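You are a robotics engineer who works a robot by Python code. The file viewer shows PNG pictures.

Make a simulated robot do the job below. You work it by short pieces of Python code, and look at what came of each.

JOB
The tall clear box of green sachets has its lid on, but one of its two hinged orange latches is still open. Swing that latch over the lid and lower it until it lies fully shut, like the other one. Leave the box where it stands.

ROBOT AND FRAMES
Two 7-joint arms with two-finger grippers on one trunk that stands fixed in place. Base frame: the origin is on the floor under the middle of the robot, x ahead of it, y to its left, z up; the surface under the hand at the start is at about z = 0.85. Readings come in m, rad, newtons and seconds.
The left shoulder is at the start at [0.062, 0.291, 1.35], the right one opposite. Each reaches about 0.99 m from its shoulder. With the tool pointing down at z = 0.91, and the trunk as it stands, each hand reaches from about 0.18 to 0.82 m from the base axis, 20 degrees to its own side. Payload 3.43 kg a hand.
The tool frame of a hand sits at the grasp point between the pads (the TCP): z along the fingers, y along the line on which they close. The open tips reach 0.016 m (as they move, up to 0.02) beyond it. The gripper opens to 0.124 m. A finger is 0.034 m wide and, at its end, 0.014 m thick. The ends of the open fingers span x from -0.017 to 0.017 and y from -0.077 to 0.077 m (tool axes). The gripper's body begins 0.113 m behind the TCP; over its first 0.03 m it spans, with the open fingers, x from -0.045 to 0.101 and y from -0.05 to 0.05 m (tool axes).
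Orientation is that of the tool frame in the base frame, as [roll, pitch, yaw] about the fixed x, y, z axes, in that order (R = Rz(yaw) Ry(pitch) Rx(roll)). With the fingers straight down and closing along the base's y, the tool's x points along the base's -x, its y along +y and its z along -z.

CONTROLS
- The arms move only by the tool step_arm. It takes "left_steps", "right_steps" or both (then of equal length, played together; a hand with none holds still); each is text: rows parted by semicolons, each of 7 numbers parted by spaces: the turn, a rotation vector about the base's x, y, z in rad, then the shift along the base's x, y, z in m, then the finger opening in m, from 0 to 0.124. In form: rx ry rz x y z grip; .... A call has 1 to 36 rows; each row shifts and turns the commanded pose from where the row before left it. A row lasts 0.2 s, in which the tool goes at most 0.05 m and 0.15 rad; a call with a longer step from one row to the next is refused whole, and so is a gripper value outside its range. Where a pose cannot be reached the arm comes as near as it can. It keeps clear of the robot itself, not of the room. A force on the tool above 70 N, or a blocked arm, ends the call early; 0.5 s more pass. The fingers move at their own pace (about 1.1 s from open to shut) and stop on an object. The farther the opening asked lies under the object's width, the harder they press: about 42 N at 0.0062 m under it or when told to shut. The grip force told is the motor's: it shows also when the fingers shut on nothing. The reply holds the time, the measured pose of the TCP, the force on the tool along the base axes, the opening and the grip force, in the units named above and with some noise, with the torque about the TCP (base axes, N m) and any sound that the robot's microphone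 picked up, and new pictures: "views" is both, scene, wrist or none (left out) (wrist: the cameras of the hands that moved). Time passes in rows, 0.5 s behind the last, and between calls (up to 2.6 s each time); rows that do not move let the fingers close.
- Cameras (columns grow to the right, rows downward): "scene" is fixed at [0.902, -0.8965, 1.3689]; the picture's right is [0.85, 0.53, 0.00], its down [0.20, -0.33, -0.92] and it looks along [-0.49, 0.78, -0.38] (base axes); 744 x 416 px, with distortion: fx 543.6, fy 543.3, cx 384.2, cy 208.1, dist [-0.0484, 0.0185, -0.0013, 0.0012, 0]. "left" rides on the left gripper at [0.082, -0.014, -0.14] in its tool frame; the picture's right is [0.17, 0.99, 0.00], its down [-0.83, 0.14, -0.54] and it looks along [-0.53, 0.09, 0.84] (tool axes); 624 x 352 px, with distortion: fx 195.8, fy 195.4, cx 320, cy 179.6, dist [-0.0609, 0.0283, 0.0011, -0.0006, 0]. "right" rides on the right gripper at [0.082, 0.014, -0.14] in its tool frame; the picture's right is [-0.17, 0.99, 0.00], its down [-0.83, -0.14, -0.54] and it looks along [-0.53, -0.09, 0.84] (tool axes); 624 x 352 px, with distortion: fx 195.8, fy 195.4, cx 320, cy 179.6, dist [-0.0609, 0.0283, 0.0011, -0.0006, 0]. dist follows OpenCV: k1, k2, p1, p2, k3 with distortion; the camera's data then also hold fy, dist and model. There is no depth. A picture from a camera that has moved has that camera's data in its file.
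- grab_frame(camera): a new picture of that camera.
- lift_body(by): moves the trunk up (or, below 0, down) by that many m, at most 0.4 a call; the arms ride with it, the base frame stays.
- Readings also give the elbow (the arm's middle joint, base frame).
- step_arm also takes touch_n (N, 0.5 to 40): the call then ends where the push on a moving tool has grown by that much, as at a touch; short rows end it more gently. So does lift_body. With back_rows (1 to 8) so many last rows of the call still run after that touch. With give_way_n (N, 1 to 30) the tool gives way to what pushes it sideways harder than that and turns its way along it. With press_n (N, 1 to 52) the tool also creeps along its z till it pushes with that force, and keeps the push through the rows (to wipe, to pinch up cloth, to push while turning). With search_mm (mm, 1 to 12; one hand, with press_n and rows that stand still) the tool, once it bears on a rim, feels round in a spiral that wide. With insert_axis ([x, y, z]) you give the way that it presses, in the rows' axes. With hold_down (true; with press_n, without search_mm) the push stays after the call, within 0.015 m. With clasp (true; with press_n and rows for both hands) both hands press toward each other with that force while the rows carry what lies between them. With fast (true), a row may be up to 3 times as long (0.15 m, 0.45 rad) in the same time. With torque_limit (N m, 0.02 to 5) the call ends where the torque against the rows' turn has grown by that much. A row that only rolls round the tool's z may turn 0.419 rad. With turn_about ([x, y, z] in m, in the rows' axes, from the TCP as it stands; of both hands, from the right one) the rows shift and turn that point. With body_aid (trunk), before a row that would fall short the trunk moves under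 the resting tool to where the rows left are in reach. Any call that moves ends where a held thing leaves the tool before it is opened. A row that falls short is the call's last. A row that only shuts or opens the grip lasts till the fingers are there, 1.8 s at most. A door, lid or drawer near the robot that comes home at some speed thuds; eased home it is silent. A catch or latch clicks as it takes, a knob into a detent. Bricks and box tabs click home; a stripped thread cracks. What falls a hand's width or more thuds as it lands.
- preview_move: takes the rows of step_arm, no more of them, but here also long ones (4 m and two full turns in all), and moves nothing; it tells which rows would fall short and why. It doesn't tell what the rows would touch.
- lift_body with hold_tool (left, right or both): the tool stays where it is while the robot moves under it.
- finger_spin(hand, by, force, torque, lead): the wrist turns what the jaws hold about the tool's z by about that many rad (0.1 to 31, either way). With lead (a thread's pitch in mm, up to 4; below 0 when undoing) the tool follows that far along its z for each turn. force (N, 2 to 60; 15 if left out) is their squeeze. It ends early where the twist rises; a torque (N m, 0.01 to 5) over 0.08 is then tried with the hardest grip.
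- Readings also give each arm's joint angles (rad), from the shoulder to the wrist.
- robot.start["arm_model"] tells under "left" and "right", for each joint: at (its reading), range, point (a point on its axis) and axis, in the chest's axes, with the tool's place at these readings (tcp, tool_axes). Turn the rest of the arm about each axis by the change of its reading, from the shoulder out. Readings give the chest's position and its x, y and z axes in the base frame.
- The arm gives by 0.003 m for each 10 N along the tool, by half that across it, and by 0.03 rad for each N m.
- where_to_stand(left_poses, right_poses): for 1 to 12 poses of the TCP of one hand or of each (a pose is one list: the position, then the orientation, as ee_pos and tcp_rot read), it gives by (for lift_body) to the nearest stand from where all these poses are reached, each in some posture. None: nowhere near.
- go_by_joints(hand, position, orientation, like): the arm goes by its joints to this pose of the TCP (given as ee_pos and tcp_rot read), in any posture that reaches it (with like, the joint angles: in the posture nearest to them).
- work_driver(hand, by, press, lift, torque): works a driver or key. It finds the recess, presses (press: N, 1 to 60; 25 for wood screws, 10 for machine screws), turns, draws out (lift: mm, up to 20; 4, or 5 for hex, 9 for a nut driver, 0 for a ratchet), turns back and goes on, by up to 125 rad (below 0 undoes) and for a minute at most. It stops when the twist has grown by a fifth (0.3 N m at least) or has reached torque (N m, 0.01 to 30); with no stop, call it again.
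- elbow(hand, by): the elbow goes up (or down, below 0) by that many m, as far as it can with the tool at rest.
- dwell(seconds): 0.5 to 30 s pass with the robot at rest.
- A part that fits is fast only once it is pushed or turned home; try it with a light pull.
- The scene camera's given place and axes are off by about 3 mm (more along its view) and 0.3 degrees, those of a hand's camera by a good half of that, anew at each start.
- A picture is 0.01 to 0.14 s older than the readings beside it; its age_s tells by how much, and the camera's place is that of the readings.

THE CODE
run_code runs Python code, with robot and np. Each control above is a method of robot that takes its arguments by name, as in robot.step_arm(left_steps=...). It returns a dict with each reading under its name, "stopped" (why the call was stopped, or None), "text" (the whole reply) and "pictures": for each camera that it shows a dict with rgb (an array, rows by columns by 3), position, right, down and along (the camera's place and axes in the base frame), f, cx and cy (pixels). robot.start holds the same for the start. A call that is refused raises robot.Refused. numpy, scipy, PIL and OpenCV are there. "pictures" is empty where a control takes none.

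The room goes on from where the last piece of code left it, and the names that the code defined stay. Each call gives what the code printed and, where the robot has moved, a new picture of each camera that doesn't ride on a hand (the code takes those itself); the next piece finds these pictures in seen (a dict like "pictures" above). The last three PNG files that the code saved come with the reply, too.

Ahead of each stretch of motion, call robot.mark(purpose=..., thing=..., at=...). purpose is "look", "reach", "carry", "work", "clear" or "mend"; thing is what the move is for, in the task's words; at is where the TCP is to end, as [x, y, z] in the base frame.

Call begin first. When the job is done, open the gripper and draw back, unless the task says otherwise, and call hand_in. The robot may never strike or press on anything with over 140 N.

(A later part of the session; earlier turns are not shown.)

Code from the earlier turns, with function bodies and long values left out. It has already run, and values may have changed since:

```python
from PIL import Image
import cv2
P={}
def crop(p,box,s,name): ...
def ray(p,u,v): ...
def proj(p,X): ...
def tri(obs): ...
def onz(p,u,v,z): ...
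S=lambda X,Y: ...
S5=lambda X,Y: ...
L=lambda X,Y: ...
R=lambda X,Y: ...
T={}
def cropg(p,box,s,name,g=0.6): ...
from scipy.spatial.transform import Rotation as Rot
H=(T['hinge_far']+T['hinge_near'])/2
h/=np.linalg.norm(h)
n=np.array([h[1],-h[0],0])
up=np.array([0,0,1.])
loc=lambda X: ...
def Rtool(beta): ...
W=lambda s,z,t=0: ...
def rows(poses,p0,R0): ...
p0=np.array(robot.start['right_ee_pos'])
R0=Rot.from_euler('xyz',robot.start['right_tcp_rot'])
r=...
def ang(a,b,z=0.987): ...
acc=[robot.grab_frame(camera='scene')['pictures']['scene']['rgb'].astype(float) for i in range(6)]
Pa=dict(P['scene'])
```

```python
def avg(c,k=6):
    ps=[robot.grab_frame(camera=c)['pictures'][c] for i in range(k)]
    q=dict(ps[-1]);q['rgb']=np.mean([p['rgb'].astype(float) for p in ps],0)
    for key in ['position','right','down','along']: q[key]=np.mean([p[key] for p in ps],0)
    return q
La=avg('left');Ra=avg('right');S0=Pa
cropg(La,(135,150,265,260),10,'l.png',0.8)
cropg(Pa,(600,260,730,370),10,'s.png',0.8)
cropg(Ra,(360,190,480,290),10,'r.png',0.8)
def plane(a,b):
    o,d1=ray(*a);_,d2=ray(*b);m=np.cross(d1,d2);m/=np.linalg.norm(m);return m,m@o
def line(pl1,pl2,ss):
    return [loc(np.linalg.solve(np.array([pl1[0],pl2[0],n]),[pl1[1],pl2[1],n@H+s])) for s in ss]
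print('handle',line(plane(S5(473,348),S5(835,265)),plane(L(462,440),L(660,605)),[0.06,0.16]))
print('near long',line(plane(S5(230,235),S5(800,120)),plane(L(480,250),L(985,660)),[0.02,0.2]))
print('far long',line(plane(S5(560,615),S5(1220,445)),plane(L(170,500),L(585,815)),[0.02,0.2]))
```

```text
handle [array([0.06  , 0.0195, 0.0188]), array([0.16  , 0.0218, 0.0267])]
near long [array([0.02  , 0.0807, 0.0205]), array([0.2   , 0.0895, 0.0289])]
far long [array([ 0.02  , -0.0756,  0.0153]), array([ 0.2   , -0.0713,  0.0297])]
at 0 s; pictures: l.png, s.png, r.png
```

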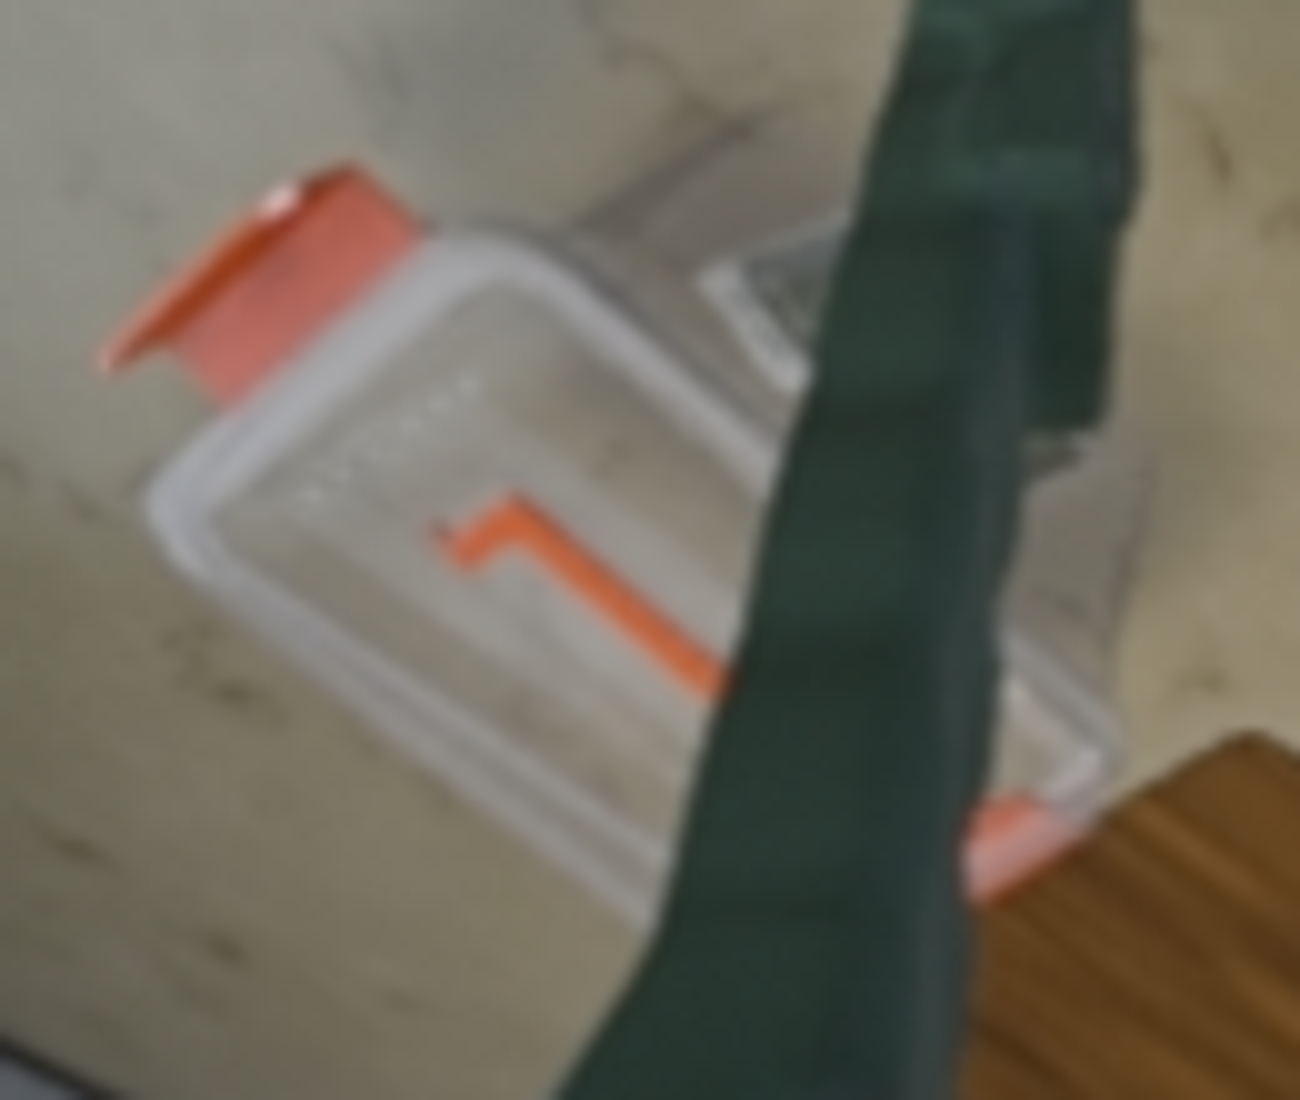

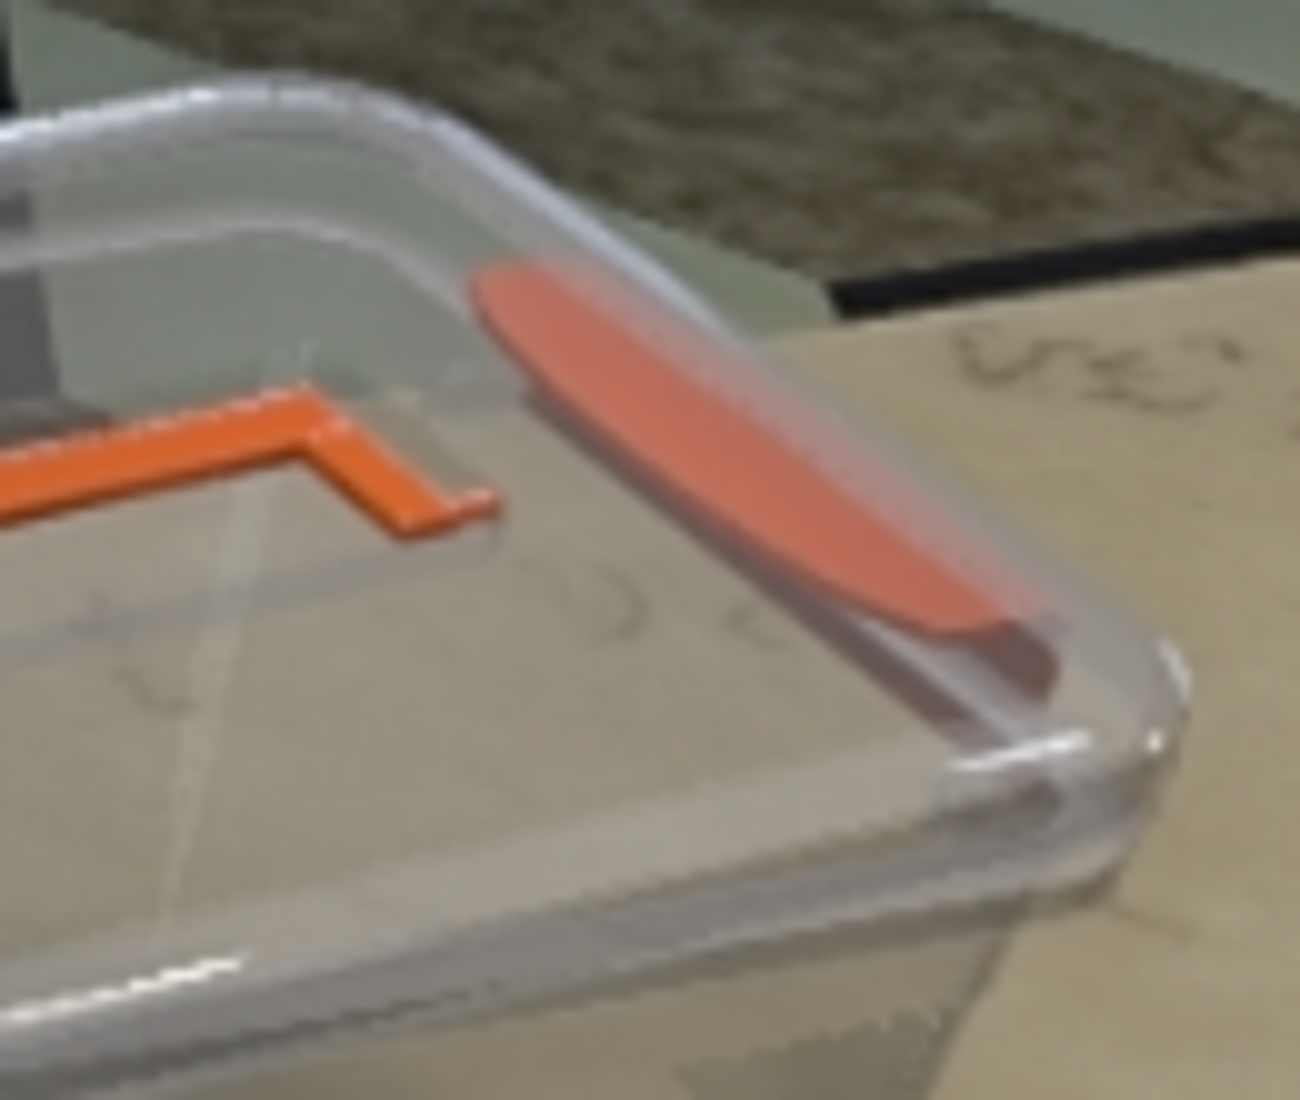

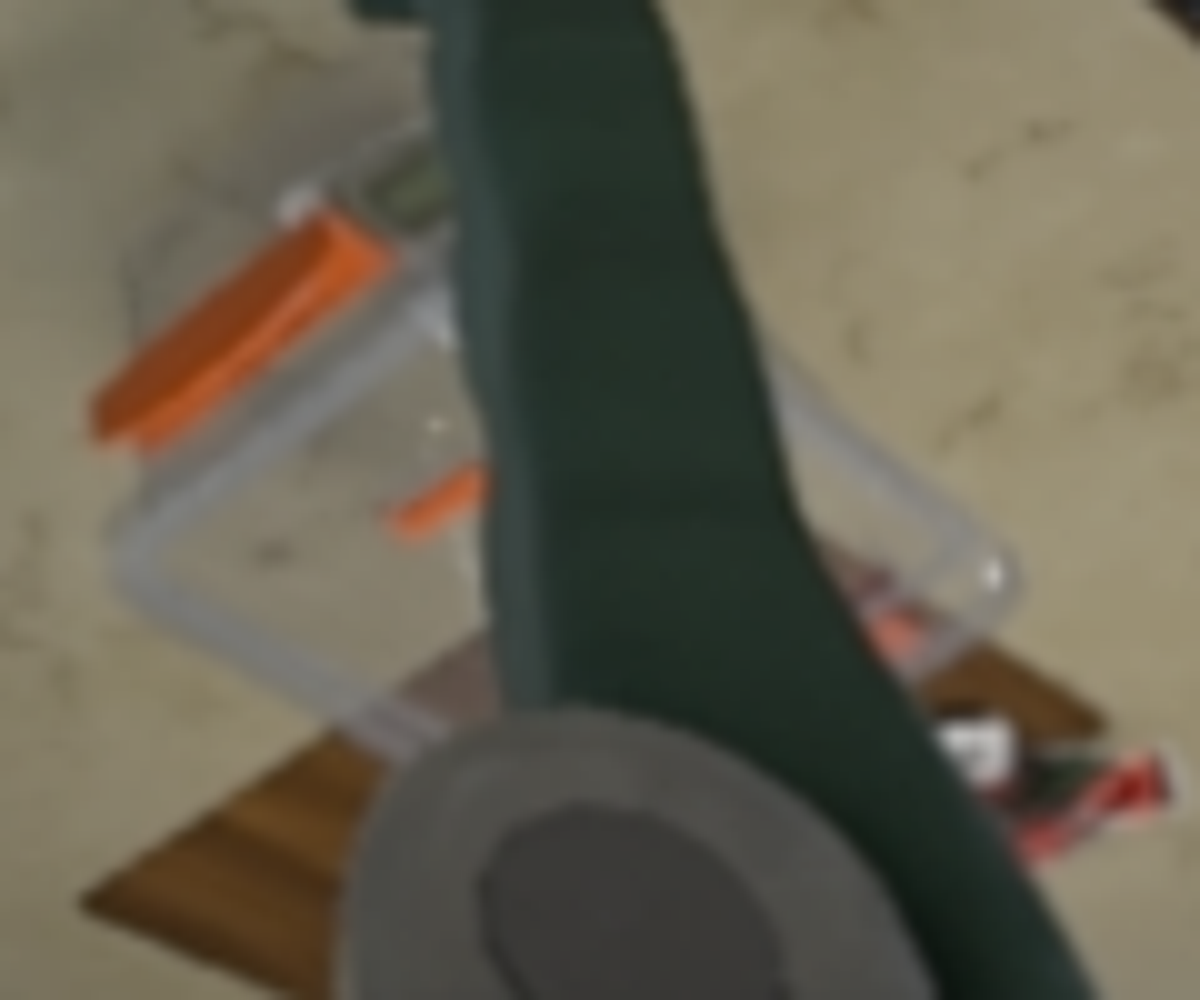

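```python
def Rt2(beta,kind):
    b=np.radians(beta);z=n*np.sin(b)-up*np.cos(b)
    if kind=='x': x=h;y=np.cross(z,x)
    elif kind=='-x': x=-h;y=np.cross(z,x)
    elif kind=='y': y=h;x=np.cross(y,z)
    else: y=-h;x=np.cross(y,z)
    return Rot.from_matrix(np.array([x,y,z]).T)
for kind in ['x','y']:
  for b0,b1 in [(45,45),(35,35),(40,25),(30,15),(25,10),(20,0)]:
    r=robot.preview_move(right_steps=rows([(W(-0.07,0.05),Rt2(b0,kind),0),(W(-0.045,0.02),Rt2(b0,kind),0),(W(-0.02,0.04),Rt2((b0+b1)/2,kind),0),(W(0.015,0.045),Rt2(b1,kind),0),(W(-0.02,0.11),Rt2(b1,kind),0)],p0,R0))
    print(kind,b0,b1,r['text'])
print(robot.where_to_stand(right_poses=[[*W(0.015,0.045),*Rt2(0,'x').as_euler('xyz')]])['text'])
```

```text
x 45 45 every row is in reach
x 35 35 every row is in reach
x 40 25 every row is in reach
x 30 15 right hand would fall short: row 4, 5 (row 4: joint 2 at its end (1 is at the shoulder); short by 0.021 m and 0.07 rad; another posture of the arm reaches the last pose; with body_aid the robot looks for a place from which the rows are in reach)
x 25 10 right hand would fall short: row 4, 5 (row 4: joint 1, 2 at its end (1 is at the shoulder); short by 0.033 m and 0.122 rad; another posture of the arm reaches the last pose; with body_aid the robot looks for a place from which the rows are in reach)
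x 20 0 right hand would fall short: row 3, 4, 5 (row 3: joint 1, 2 at its end (1 is at the shoulder); short by 0.015 m and 0.07 rad; another posture of the arm reaches the last pose; with body_aid the robot looks for a place from which the rows are in reach)
y 45 45 every row is in reach
y 35 35 every row is in reach
y 40 25 every row is in reach
y 30 15 right hand would fall short: row 4, 5 (row 4: joint 2 at its end (1 is at the shoulder); short by 0.021 m and 0.07 rad; another posture of the arm reaches the last pose; with body_aid the robot looks for a place from which the rows are in reach)
y 25 10 right hand would fall short: row 4, 5 (row 4: joint 2 at its end (1 is at the shoulder); short by 0.033 m and 0.122 rad; another posture of the arm reaches the last pose; with body_aid the robot looks for a place from which the rows are in reach)
y 20 0 right hand would fall short: row 3, 4, 5 (row 3: joint 1, 2 at its end (1 is at the shoulder); short by 0.014 m and 0.07 rad; another posture of the arm reaches the last pose; with body_aid the robot looks for a place from which the rows are in reach)
by: -0.1
at 0 s; pictures: scene
```

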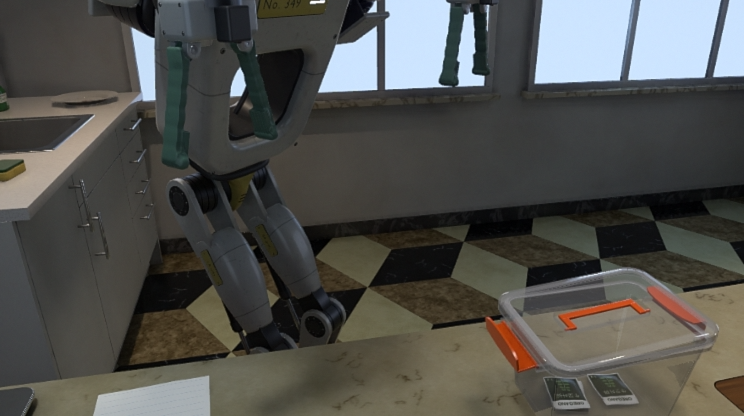

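```python
G=0.04;Rw=Rt2(40,'x');tipT=np.array([0,-(G/2+0.007),0.012])
tcp=lambda s,z,t=0:W(s,z,t)-Rw.apply(tipT)
goal=tcp(-0.052,0.016)
N=14;poses=[];dR=(Rw*R0.inv()).as_rotvec()
for i in range(1,N+1):
    u=i/N;e=3*u*u-2*u**3
    poses.append((p0+(goal-p0)*e,Rot.from_rotvec(dR*e)*R0,0.124+(G-0.124)*min(1,u*1.5)))
st=rows(poses,p0,R0)
print(robot.preview_move(right_steps=rows(poses+[(tcp(-0.034,0.009),Rw,G),(tcp(-0.01,0.033),Rw,G),(tcp(0.02,0.025),Rw,G),(tcp(-0.03,0.1),Rw,G)],p0,R0))['text'])
robot.mark(purpose='reach',thing='open orange latch',at=goal.tolist())
r=robot.step_arm(right_steps=st,views='both');print(r['text'],goal)
pc=goal.copy()
R1=avg('right',3);S1=avg('scene',3)
cropg(R1,(0,0,624,352),2,'r.png',0.8);cropg(S1,(430,246,600,396),8,'s.png',0.8)
```

```text
every row is in reach
time_s: 3.2
left_ee_pos: [0.5128, 0.003, 1.228]
left_tcp_rot: [3.141, -0.001, 3.14]
left_wrist_force: [-0.5, -0.8, -0.8]
left_ft_torque: [-0.02, 0.0, 0.03]
left_width: 0.1241
left_grip_force: 0.0
left_joint angles: [2.52, 0.007, -1.752, 1.466, -1.459, 0.572, 3.011]
left_elbow: [0.3945, 0.2617, 1.5485]
right_ee_pos: [0.7259, -0.3782, 1.0077]
right_tcp_rot: [2.45, -0.004, 2.351]
right_wrist_force: [0.5, 0.4, 0.1]
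right_ft_torque: [0.0, -0.01, 0.01]
right_width: 0.0395
right_grip_force: 0.0
right_joint angles: [-1.068, 2.232, 1.054, 1.379, -0.466, 0.304, 3.007]
right_elbow: [0.3195, -0.5797, 1.365]
right joints allow a turn about the tool's z of: [0.0, -6.283]
trunk travel left (down, up): [-0.501, 0.09]
chest position: [0.0435, 0.001, 1.3577]
chest axes: [[0.9238, -0.0001, -0.383], [0.0001, 1.0, -0.0001], [0.383, 0.0001, 0.9238]] [ 0.7264 -0.377   1.0092]
at 3 s; pictures: scene, r.png, s.png
```

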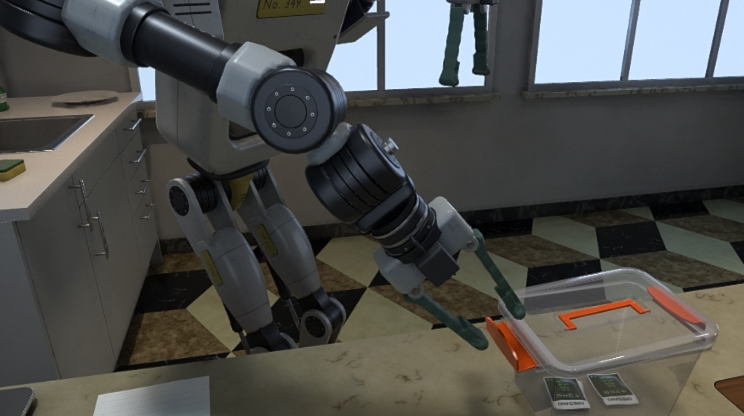

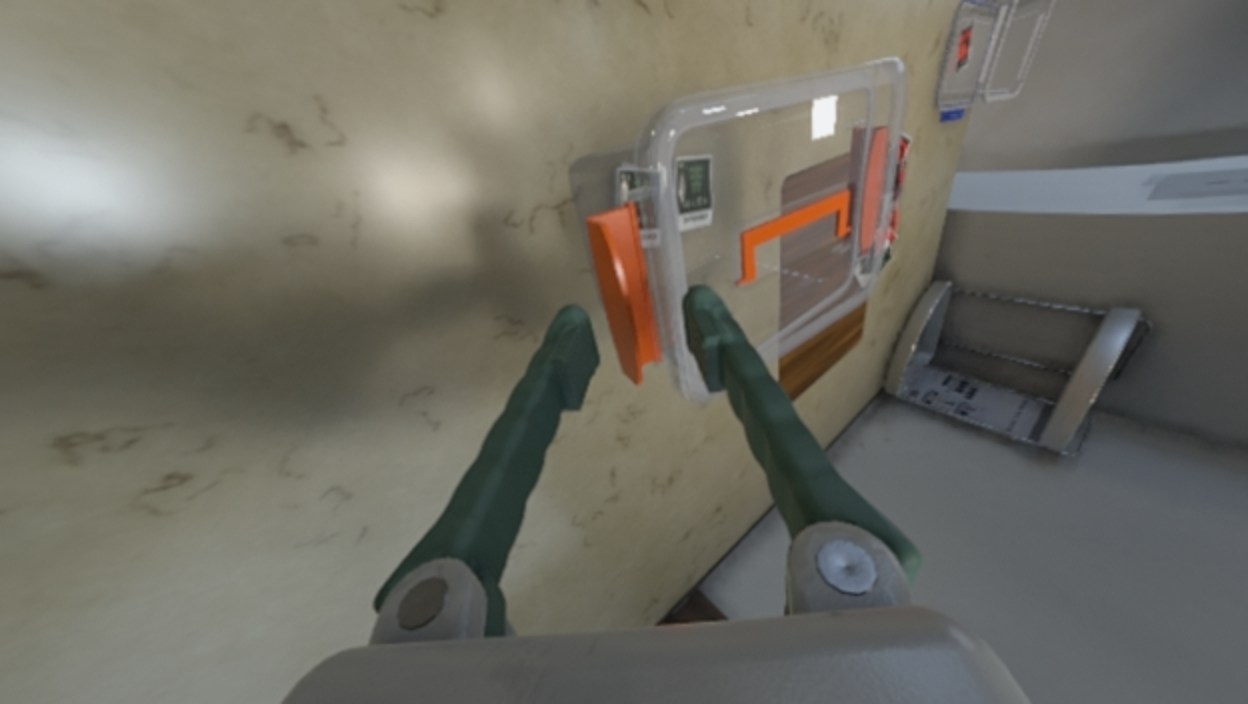

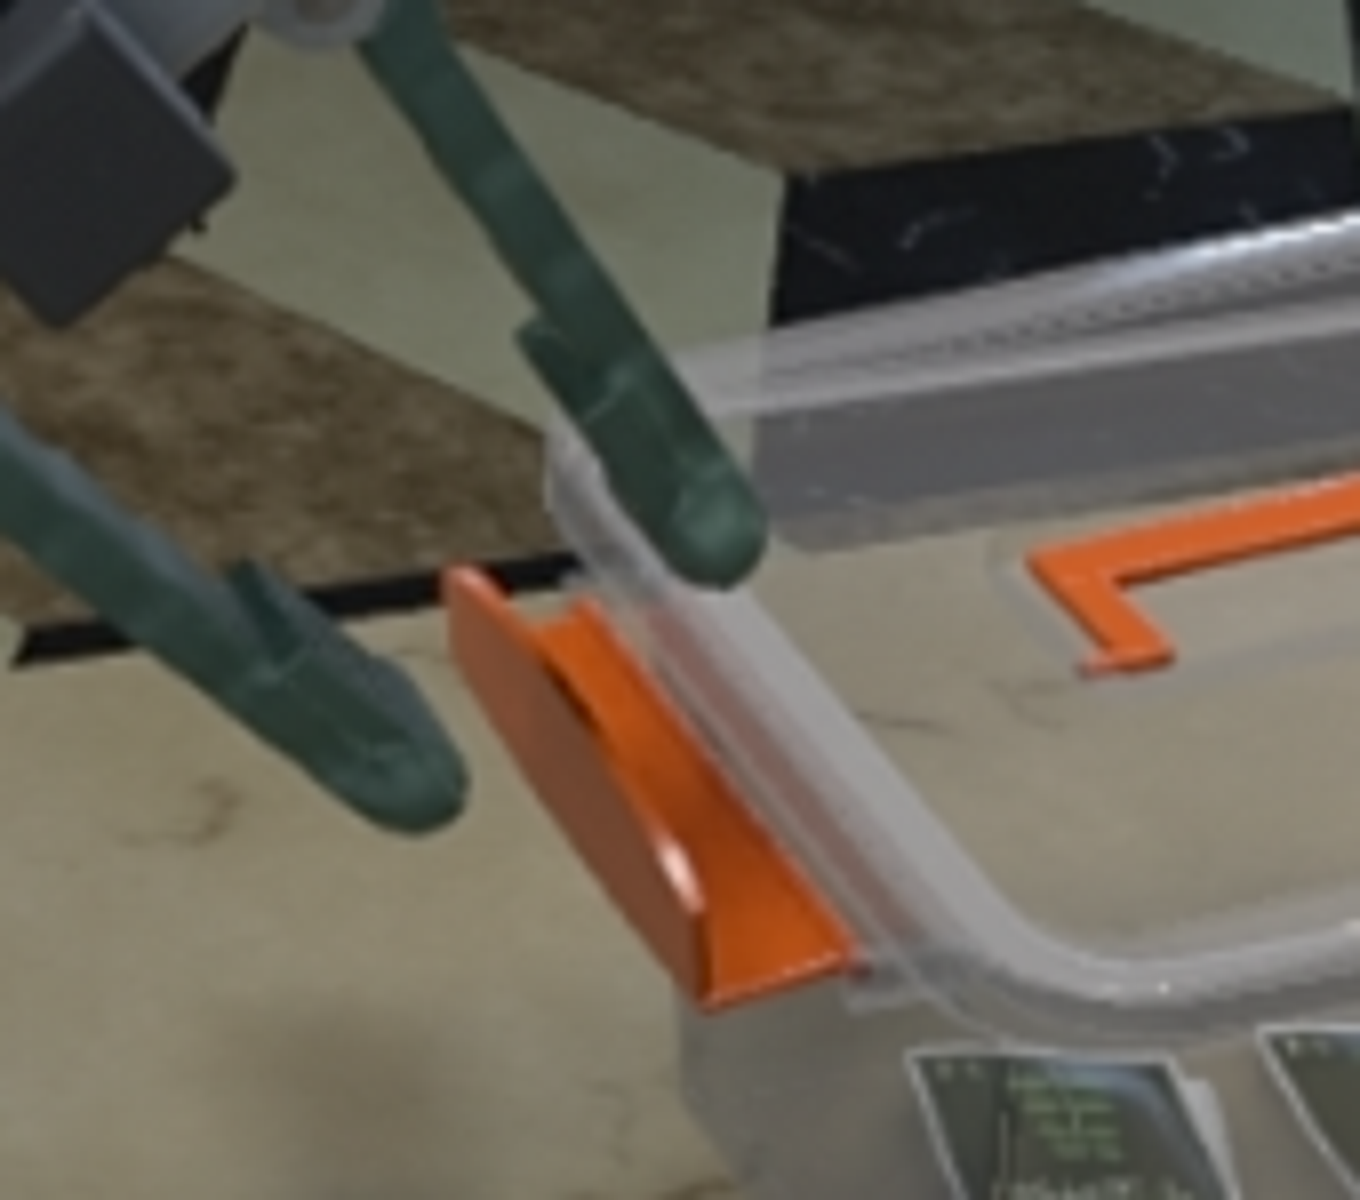

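```python
def overlay(p,box,s,name,pts,g=0.8):
    a=(255*(p['rgb']/255.)**g).astype(np.uint8)
    im=Image.fromarray(a).crop(box); im=np.array(im.resize((im.width*s,im.height*s),Image.BICUBIC))
    for X,rad,col in pts:
        u,v=proj(p,X)[0];d=(X-p['position'])@p['along']
        cv2.circle(im,(int((u+.5-box[0])*s),int((v+.5-box[1])*s)),max(3,int(rad*p['f']/d*s)),col,1)
    Image.fromarray(im).save(name)
def tips(r):
    pp=np.array(r['right_ee_pos']);RR=Rot.from_euler('xyz',r['right_tcp_rot'])
    return [(pp+RR.apply(tipT*[1,sg,1]+[x,0,0]),0.007,(255,255,0)) for sg in (1,-1) for x in (-0.01,0.01)]
pts=[(T[k],0,(0,255,255)) for k in T]+tips(r)
overlay(R1,(260,80,390,210),9,'r.png',pts);overlay(S1,(450,286,560,386),11,'s.png',pts)
cropg(R1,(360,15,470,175),7,'l.png',0.8)
```

```text
at 3 s; pictures: r.png, s.png, l.png
```

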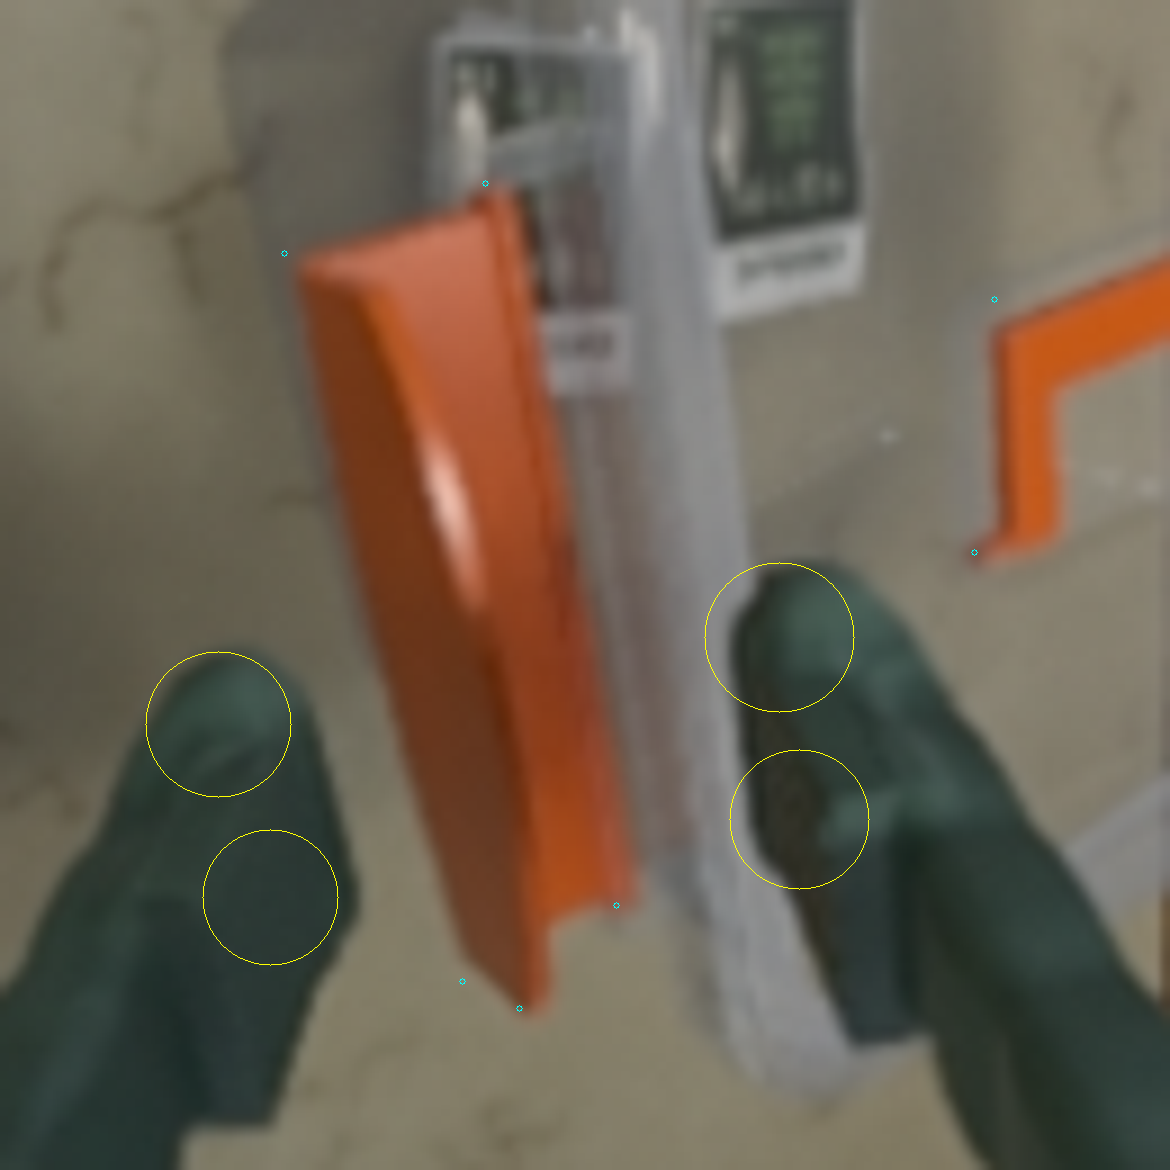

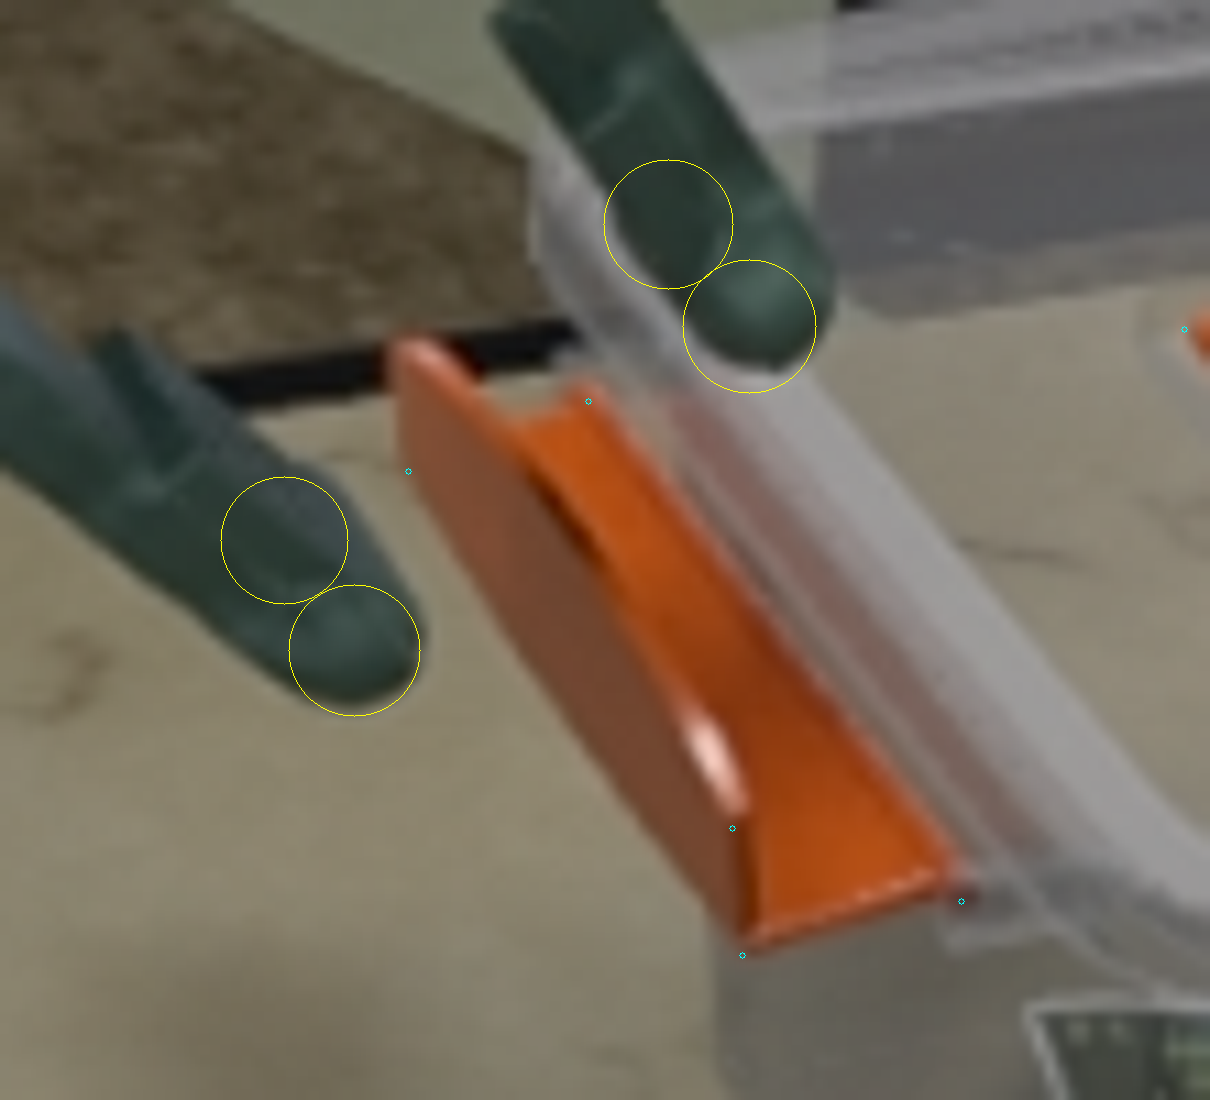

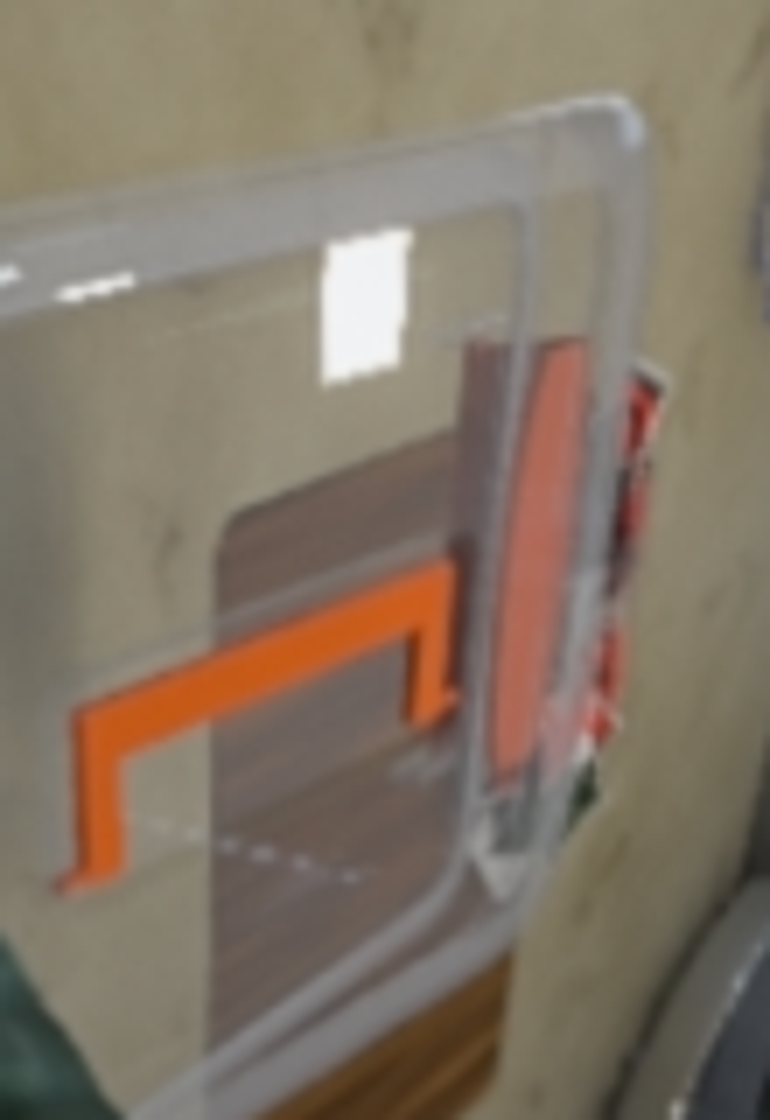

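```python
Rr=lambda X,Y:(R1,260+X/9-.5,80+Y/9-.5)
Ss=lambda X,Y:(S1,450+X/11-.5,286+Y/11-.5)
Rl=lambda X,Y:(R1,360+X/7-.5,15+Y/7-.5)
pts={'elbow_far':[Ss(748,952),Rr(465,958)],
'pin_far':[Ss(965,893),Rr(620,915)],
'top_far':[Ss(740,815),Rr(530,1012)],
'pin_near':[Ss(582,392),Rr(492,192)],
'elbow_near':[Ss(400,460),Rr(298,262)],
'tip_lo(-x)':[Ss(358,643),Rr(290,897)],
'tip_hi(-x)':[Ss(768,305),Rr(820,820)],
'handle_c':[S5(473,348),Rr(998,330)],
'handle_c2':[S5(835,265),Rl(455,560)],
'shut elbow near':[(S0,600+565/10-.5,260+255/10-.5),Rl(590,338)],
'shut elbow far':[(S0,600+1060/10-.5,260+612/10-.5),Rl(530,780)],
'shut hinge near':[(S0,600+525/10-.5,260+395/10-.5),Rl(470,340)],
}
T2={}
for k,o in pts.items():
    T2[k],e=tri(o);print(k,loc(T2[k]),e)
print([loc(x[0]) for x in tips(r)])
# flap top in the middle: intersect rays with plane t=0
def ont(p,u,v,t):
    o,d=ray(p,u,v);return o+d*(t-(o-H)@h)/(d@h)
def ons(p,u,v,s):
    o,d=ray(p,u,v);return o+d*(s-(o-H)@n)/(d@n)
for s in (-0.022,-0.024): print(loc(ons(*Rr(490,640),s)),loc(ons(*Ss(600,570),s)))
print(robot.dwell.__doc__)
```

```text
elbow_far [-0.0219 -0.044  -0.0042] [array([ 0.1, -0. ]), array([-0.1,  0. ])]
pin_far [-0.0001 -0.047   0.0014] [array([-0.2,  0.2]), array([ 0.3, -0.1])]
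top_far [-0.0245 -0.0432  0.0129] [array([-0.1,  0.1]), array([ 0.1, -0. ])]
pin_near [-0.0014  0.0457  0.0021] [array([ 0.1, -0.1]), array([-0.2,  0. ])]
elbow_near [-0.024   0.0442 -0.0027] [array([ 0.4, -0.2]), array([-0.7,  0.1])]
tip_lo(-x) [-0.0525 -0.0105  0.0158] [array([ 0.5, -0.2]), array([-0.7,  0.1])]
tip_hi(-x) [-0.0102 -0.0103  0.0509] [array([-0.3,  0.3]), array([ 0.5, -0.1])]
handle_c [0.0577 0.0159 0.021 ] [array([-0.3,  0.4]), array([ 0.6, -0.2])]
handle_c2 [0.1597 0.0167 0.0305] [array([-0. ,  0.2]), array([ 0.2, -0.1])]
shut elbow near [0.2216 0.0465 0.025 ] [array([-0.1,  0.3]), array([ 0.3, -0.2])]
shut elbow far [ 0.2198 -0.0458  0.0271] [array([-0.4,  1.2]), array([ 1. , -0.3])]
shut hinge near [0.2217 0.0483 0.001 ] [array([-0.2,  0.7]), array([ 0.7, -0.3])]
[array([-0.0533, -0.0104,  0.0145]), array([-0.0535,  0.0096,  0.0146]), array([-0.0117, -0.0103,  0.0489]), array([-0.0119,  0.0097,  0.049 ])]
[-0.022   0.0058  0.0163] [-0.022  -0.0028  0.0144]
[-0.024   0.0073  0.0193] [-0.024  -0.0067  0.0174]
None
at 3 s; pictures: none, as the robot has not moved
```

```python
hs,hz=-0.0007,0.0017
def arc(th,a=0.013,b=0.030):
    t=np.radians(th);return tcp(hs+a*np.cos(t)-b*np.sin(t),hz+a*np.sin(t)+b*np.cos(t))
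path=[tcp(-0.047,0.0135),tcp(-0.042,0.0115),tcp(-0.037,0.0105)]+[arc(t) for t in np.linspace(97,35,9)]
poses=[(p,Rw,G) for p in path]
pv=robot.preview_move(right_steps=rows(poses+[(arc(t),Rw,G) for t in (20,0,-10)],pc,Rw));print(pv['text'])
if 'every row' in pv['text']:
    robot.mark(purpose='work',thing='open orange latch',at=arc(0).tolist())
    r=robot.step_arm(right_steps=rows(poses,pc,Rw),touch_n=5,views='none');print(r['text'],r['stopped'],path[-1])
    pc=path[-1]
    R2=avg('right',3);S2=avg('scene',3)
    cropg(R2,(230,20,490,230),5,'r.png',0.8);cropg(S2,(474,256,734,416),6,'s.png',0.8)
    print([loc(x[0]) for x in tips(r)])
```

```text
every row is in reach
time_s: 6.0
left_ee_pos: [0.5128, 0.003, 1.2279]
left_tcp_rot: [3.141, -0.001, 3.14]
left_wrist_force: [-0.5, -0.4, 0.0]
left_ft_torque: [-0.03, 0.04, 0.03]
left_width: 0.1241
left_grip_force: 0.1
left_joint angles: [2.519, 0.007, -1.752, 1.466, -1.459, 0.572, 3.011]
left_elbow: [0.3945, 0.2617, 1.5485]
right_ee_pos: [0.7595, -0.3457, 1.0266]
right_tcp_rot: [2.447, -0.002, 2.342]
right_wrist_force: [0.5, 1.4, 0.0]
right_ft_torque: [0.0, 0.03, -0.01]
right_width: 0.0395
right_grip_force: 0.3
right_joint angles: [-1.105, 2.321, 1.157, 1.292, -0.543, 0.297, 3.016]
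right_elbow: [0.3458, -0.5539, 1.3596]
right joints allow a turn about the tool's z of: [0.0, -6.283]
trunk travel left (down, up): [-0.501, 0.09]
chest position: [0.0422, -0.0006, 1.3585]
chest axes: [[0.9244, -0.0001, -0.3815], [0.0, 1.0, -0.0001], [0.3815, 0.0001, 0.9244]] None [ 0.7585 -0.3458  1.027 ]
[array([-0.0066, -0.0106,  0.0334]), array([-0.0065,  0.0094,  0.0334]), array([ 0.0349, -0.0108,  0.068 ]), array([0.0349, 0.0092, 0.068 ])]
at 6 s; pictures: scene, r.png, s.png
```

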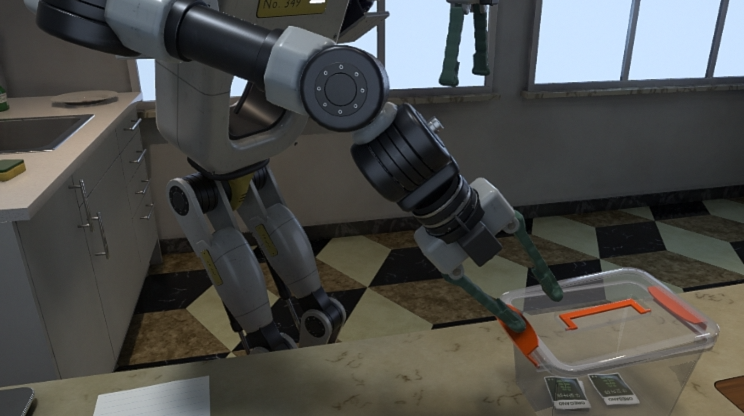

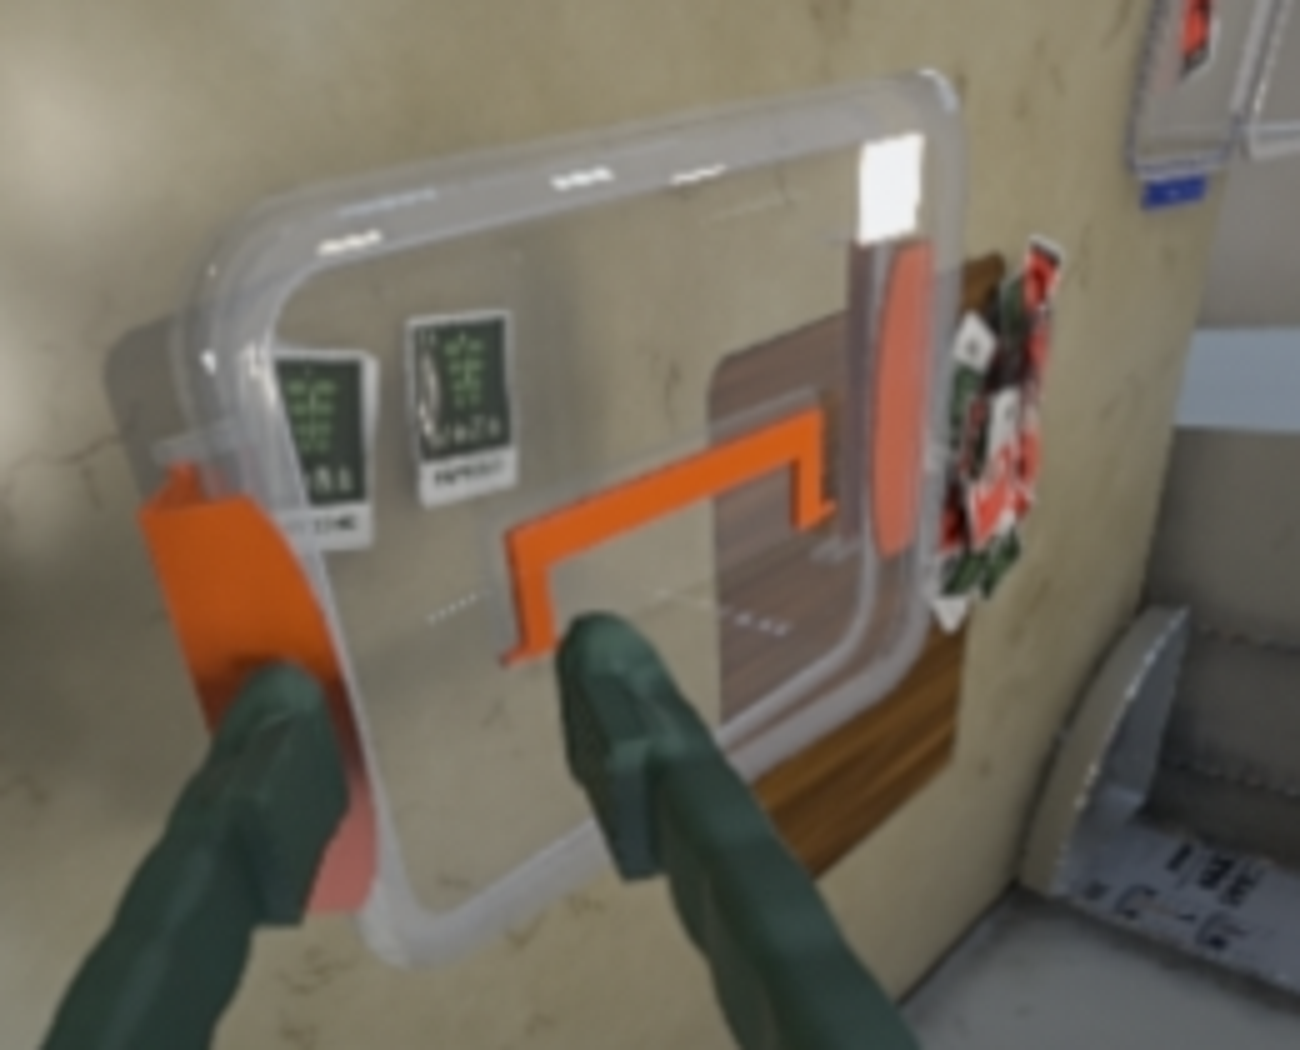

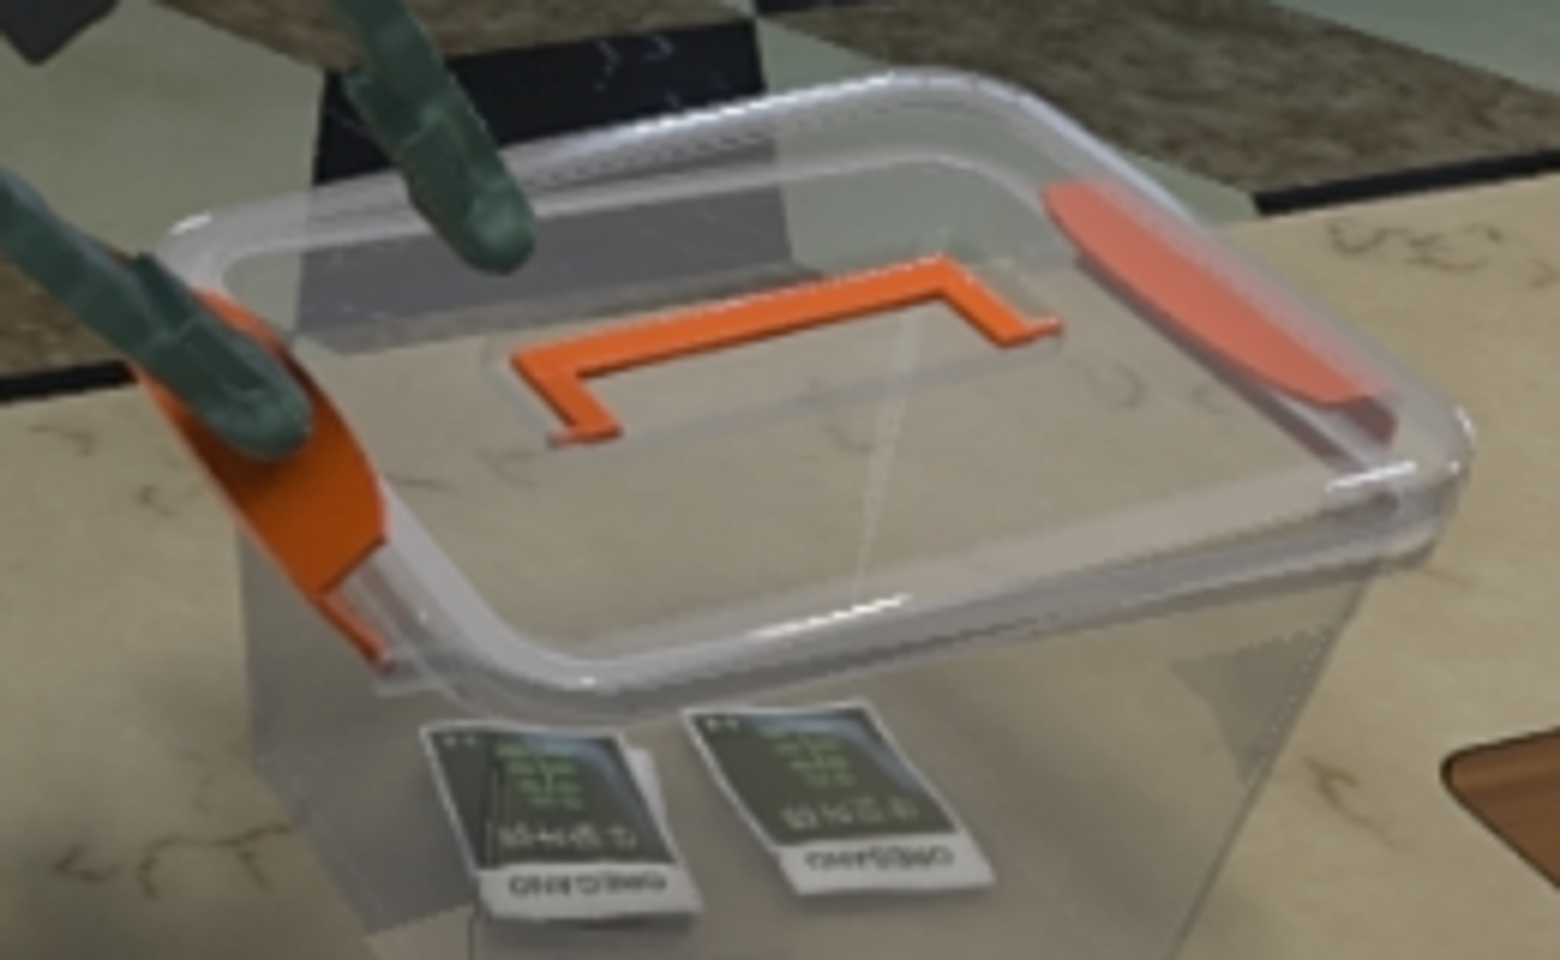

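```python
hs=0.0
path=[arc(t) for t in (28,21,14,8,3)]+[arc(0,b=0.030-d) for d in (0.0005,0.0015,0.0025,0.0035)]
poses=[(p,Rw,G) for p in path]
robot.mark(purpose='work',thing='open orange latch',at=path[-1].tolist())
r=robot.step_arm(right_steps=rows(poses,pc,Rw),touch_n=7,views='none');print(r['text'],r['stopped'],path[-1])
pc=path[-1]
R3=avg('right',3);S3=avg('scene',3)
cropg(R3,(230,20,490,230),5,'r.png',0.8);cropg(S3,(474,256,734,416),6,'s.png',0.8)
print([loc(x[0]) for x in tips(r)])
```

```text
time_s: 8.0
left_ee_pos: [0.5123, 0.0028, 1.2284]
left_tcp_rot: [3.141, 0.0, 3.14]
left_wrist_force: [-1.0, 0.3, 0.3]
left_ft_torque: [-0.06, -0.02, -0.01]
left_width: 0.1241
left_grip_force: 0.1
left_joint angles: [2.519, 0.007, -1.752, 1.466, -1.459, 0.572, 3.011]
left_elbow: [0.3945, 0.2617, 1.5485]
right_ee_pos: [0.7739, -0.3319, 1.0228]
right_tcp_rot: [2.447, -0.001, 2.34]
right_wrist_force: [0.7, 0.3, 2.1]
right_ft_torque: [-0.05, 0.0, 0.0]
right_width: 0.0395
right_grip_force: 0.1
right_joint angles: [-1.121, 2.375, 1.161, 1.232, -0.534, 0.307, 3.025]
right_elbow: [0.362, -0.5383, 1.3573]
right joints allow a turn about the tool's z of: [0.0, -6.283]
trunk travel left (down, up): [-0.501, 0.09]
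chest position: [0.0428, 0.0003, 1.3588]
chest axes: [[0.9246, 0.0, -0.381], [0.0, 1.0, 0.0], [0.381, 0.0, 0.9246]]
heard: click None [ 0.7729 -0.3316  1.0214]
[array([ 0.0133, -0.0108,  0.0296]), array([0.0134, 0.0092, 0.0296]), array([ 0.0548, -0.011 ,  0.0642]), array([0.0549, 0.009 , 0.0642])]
at 8 s; pictures: scene, r.png, s.png
```

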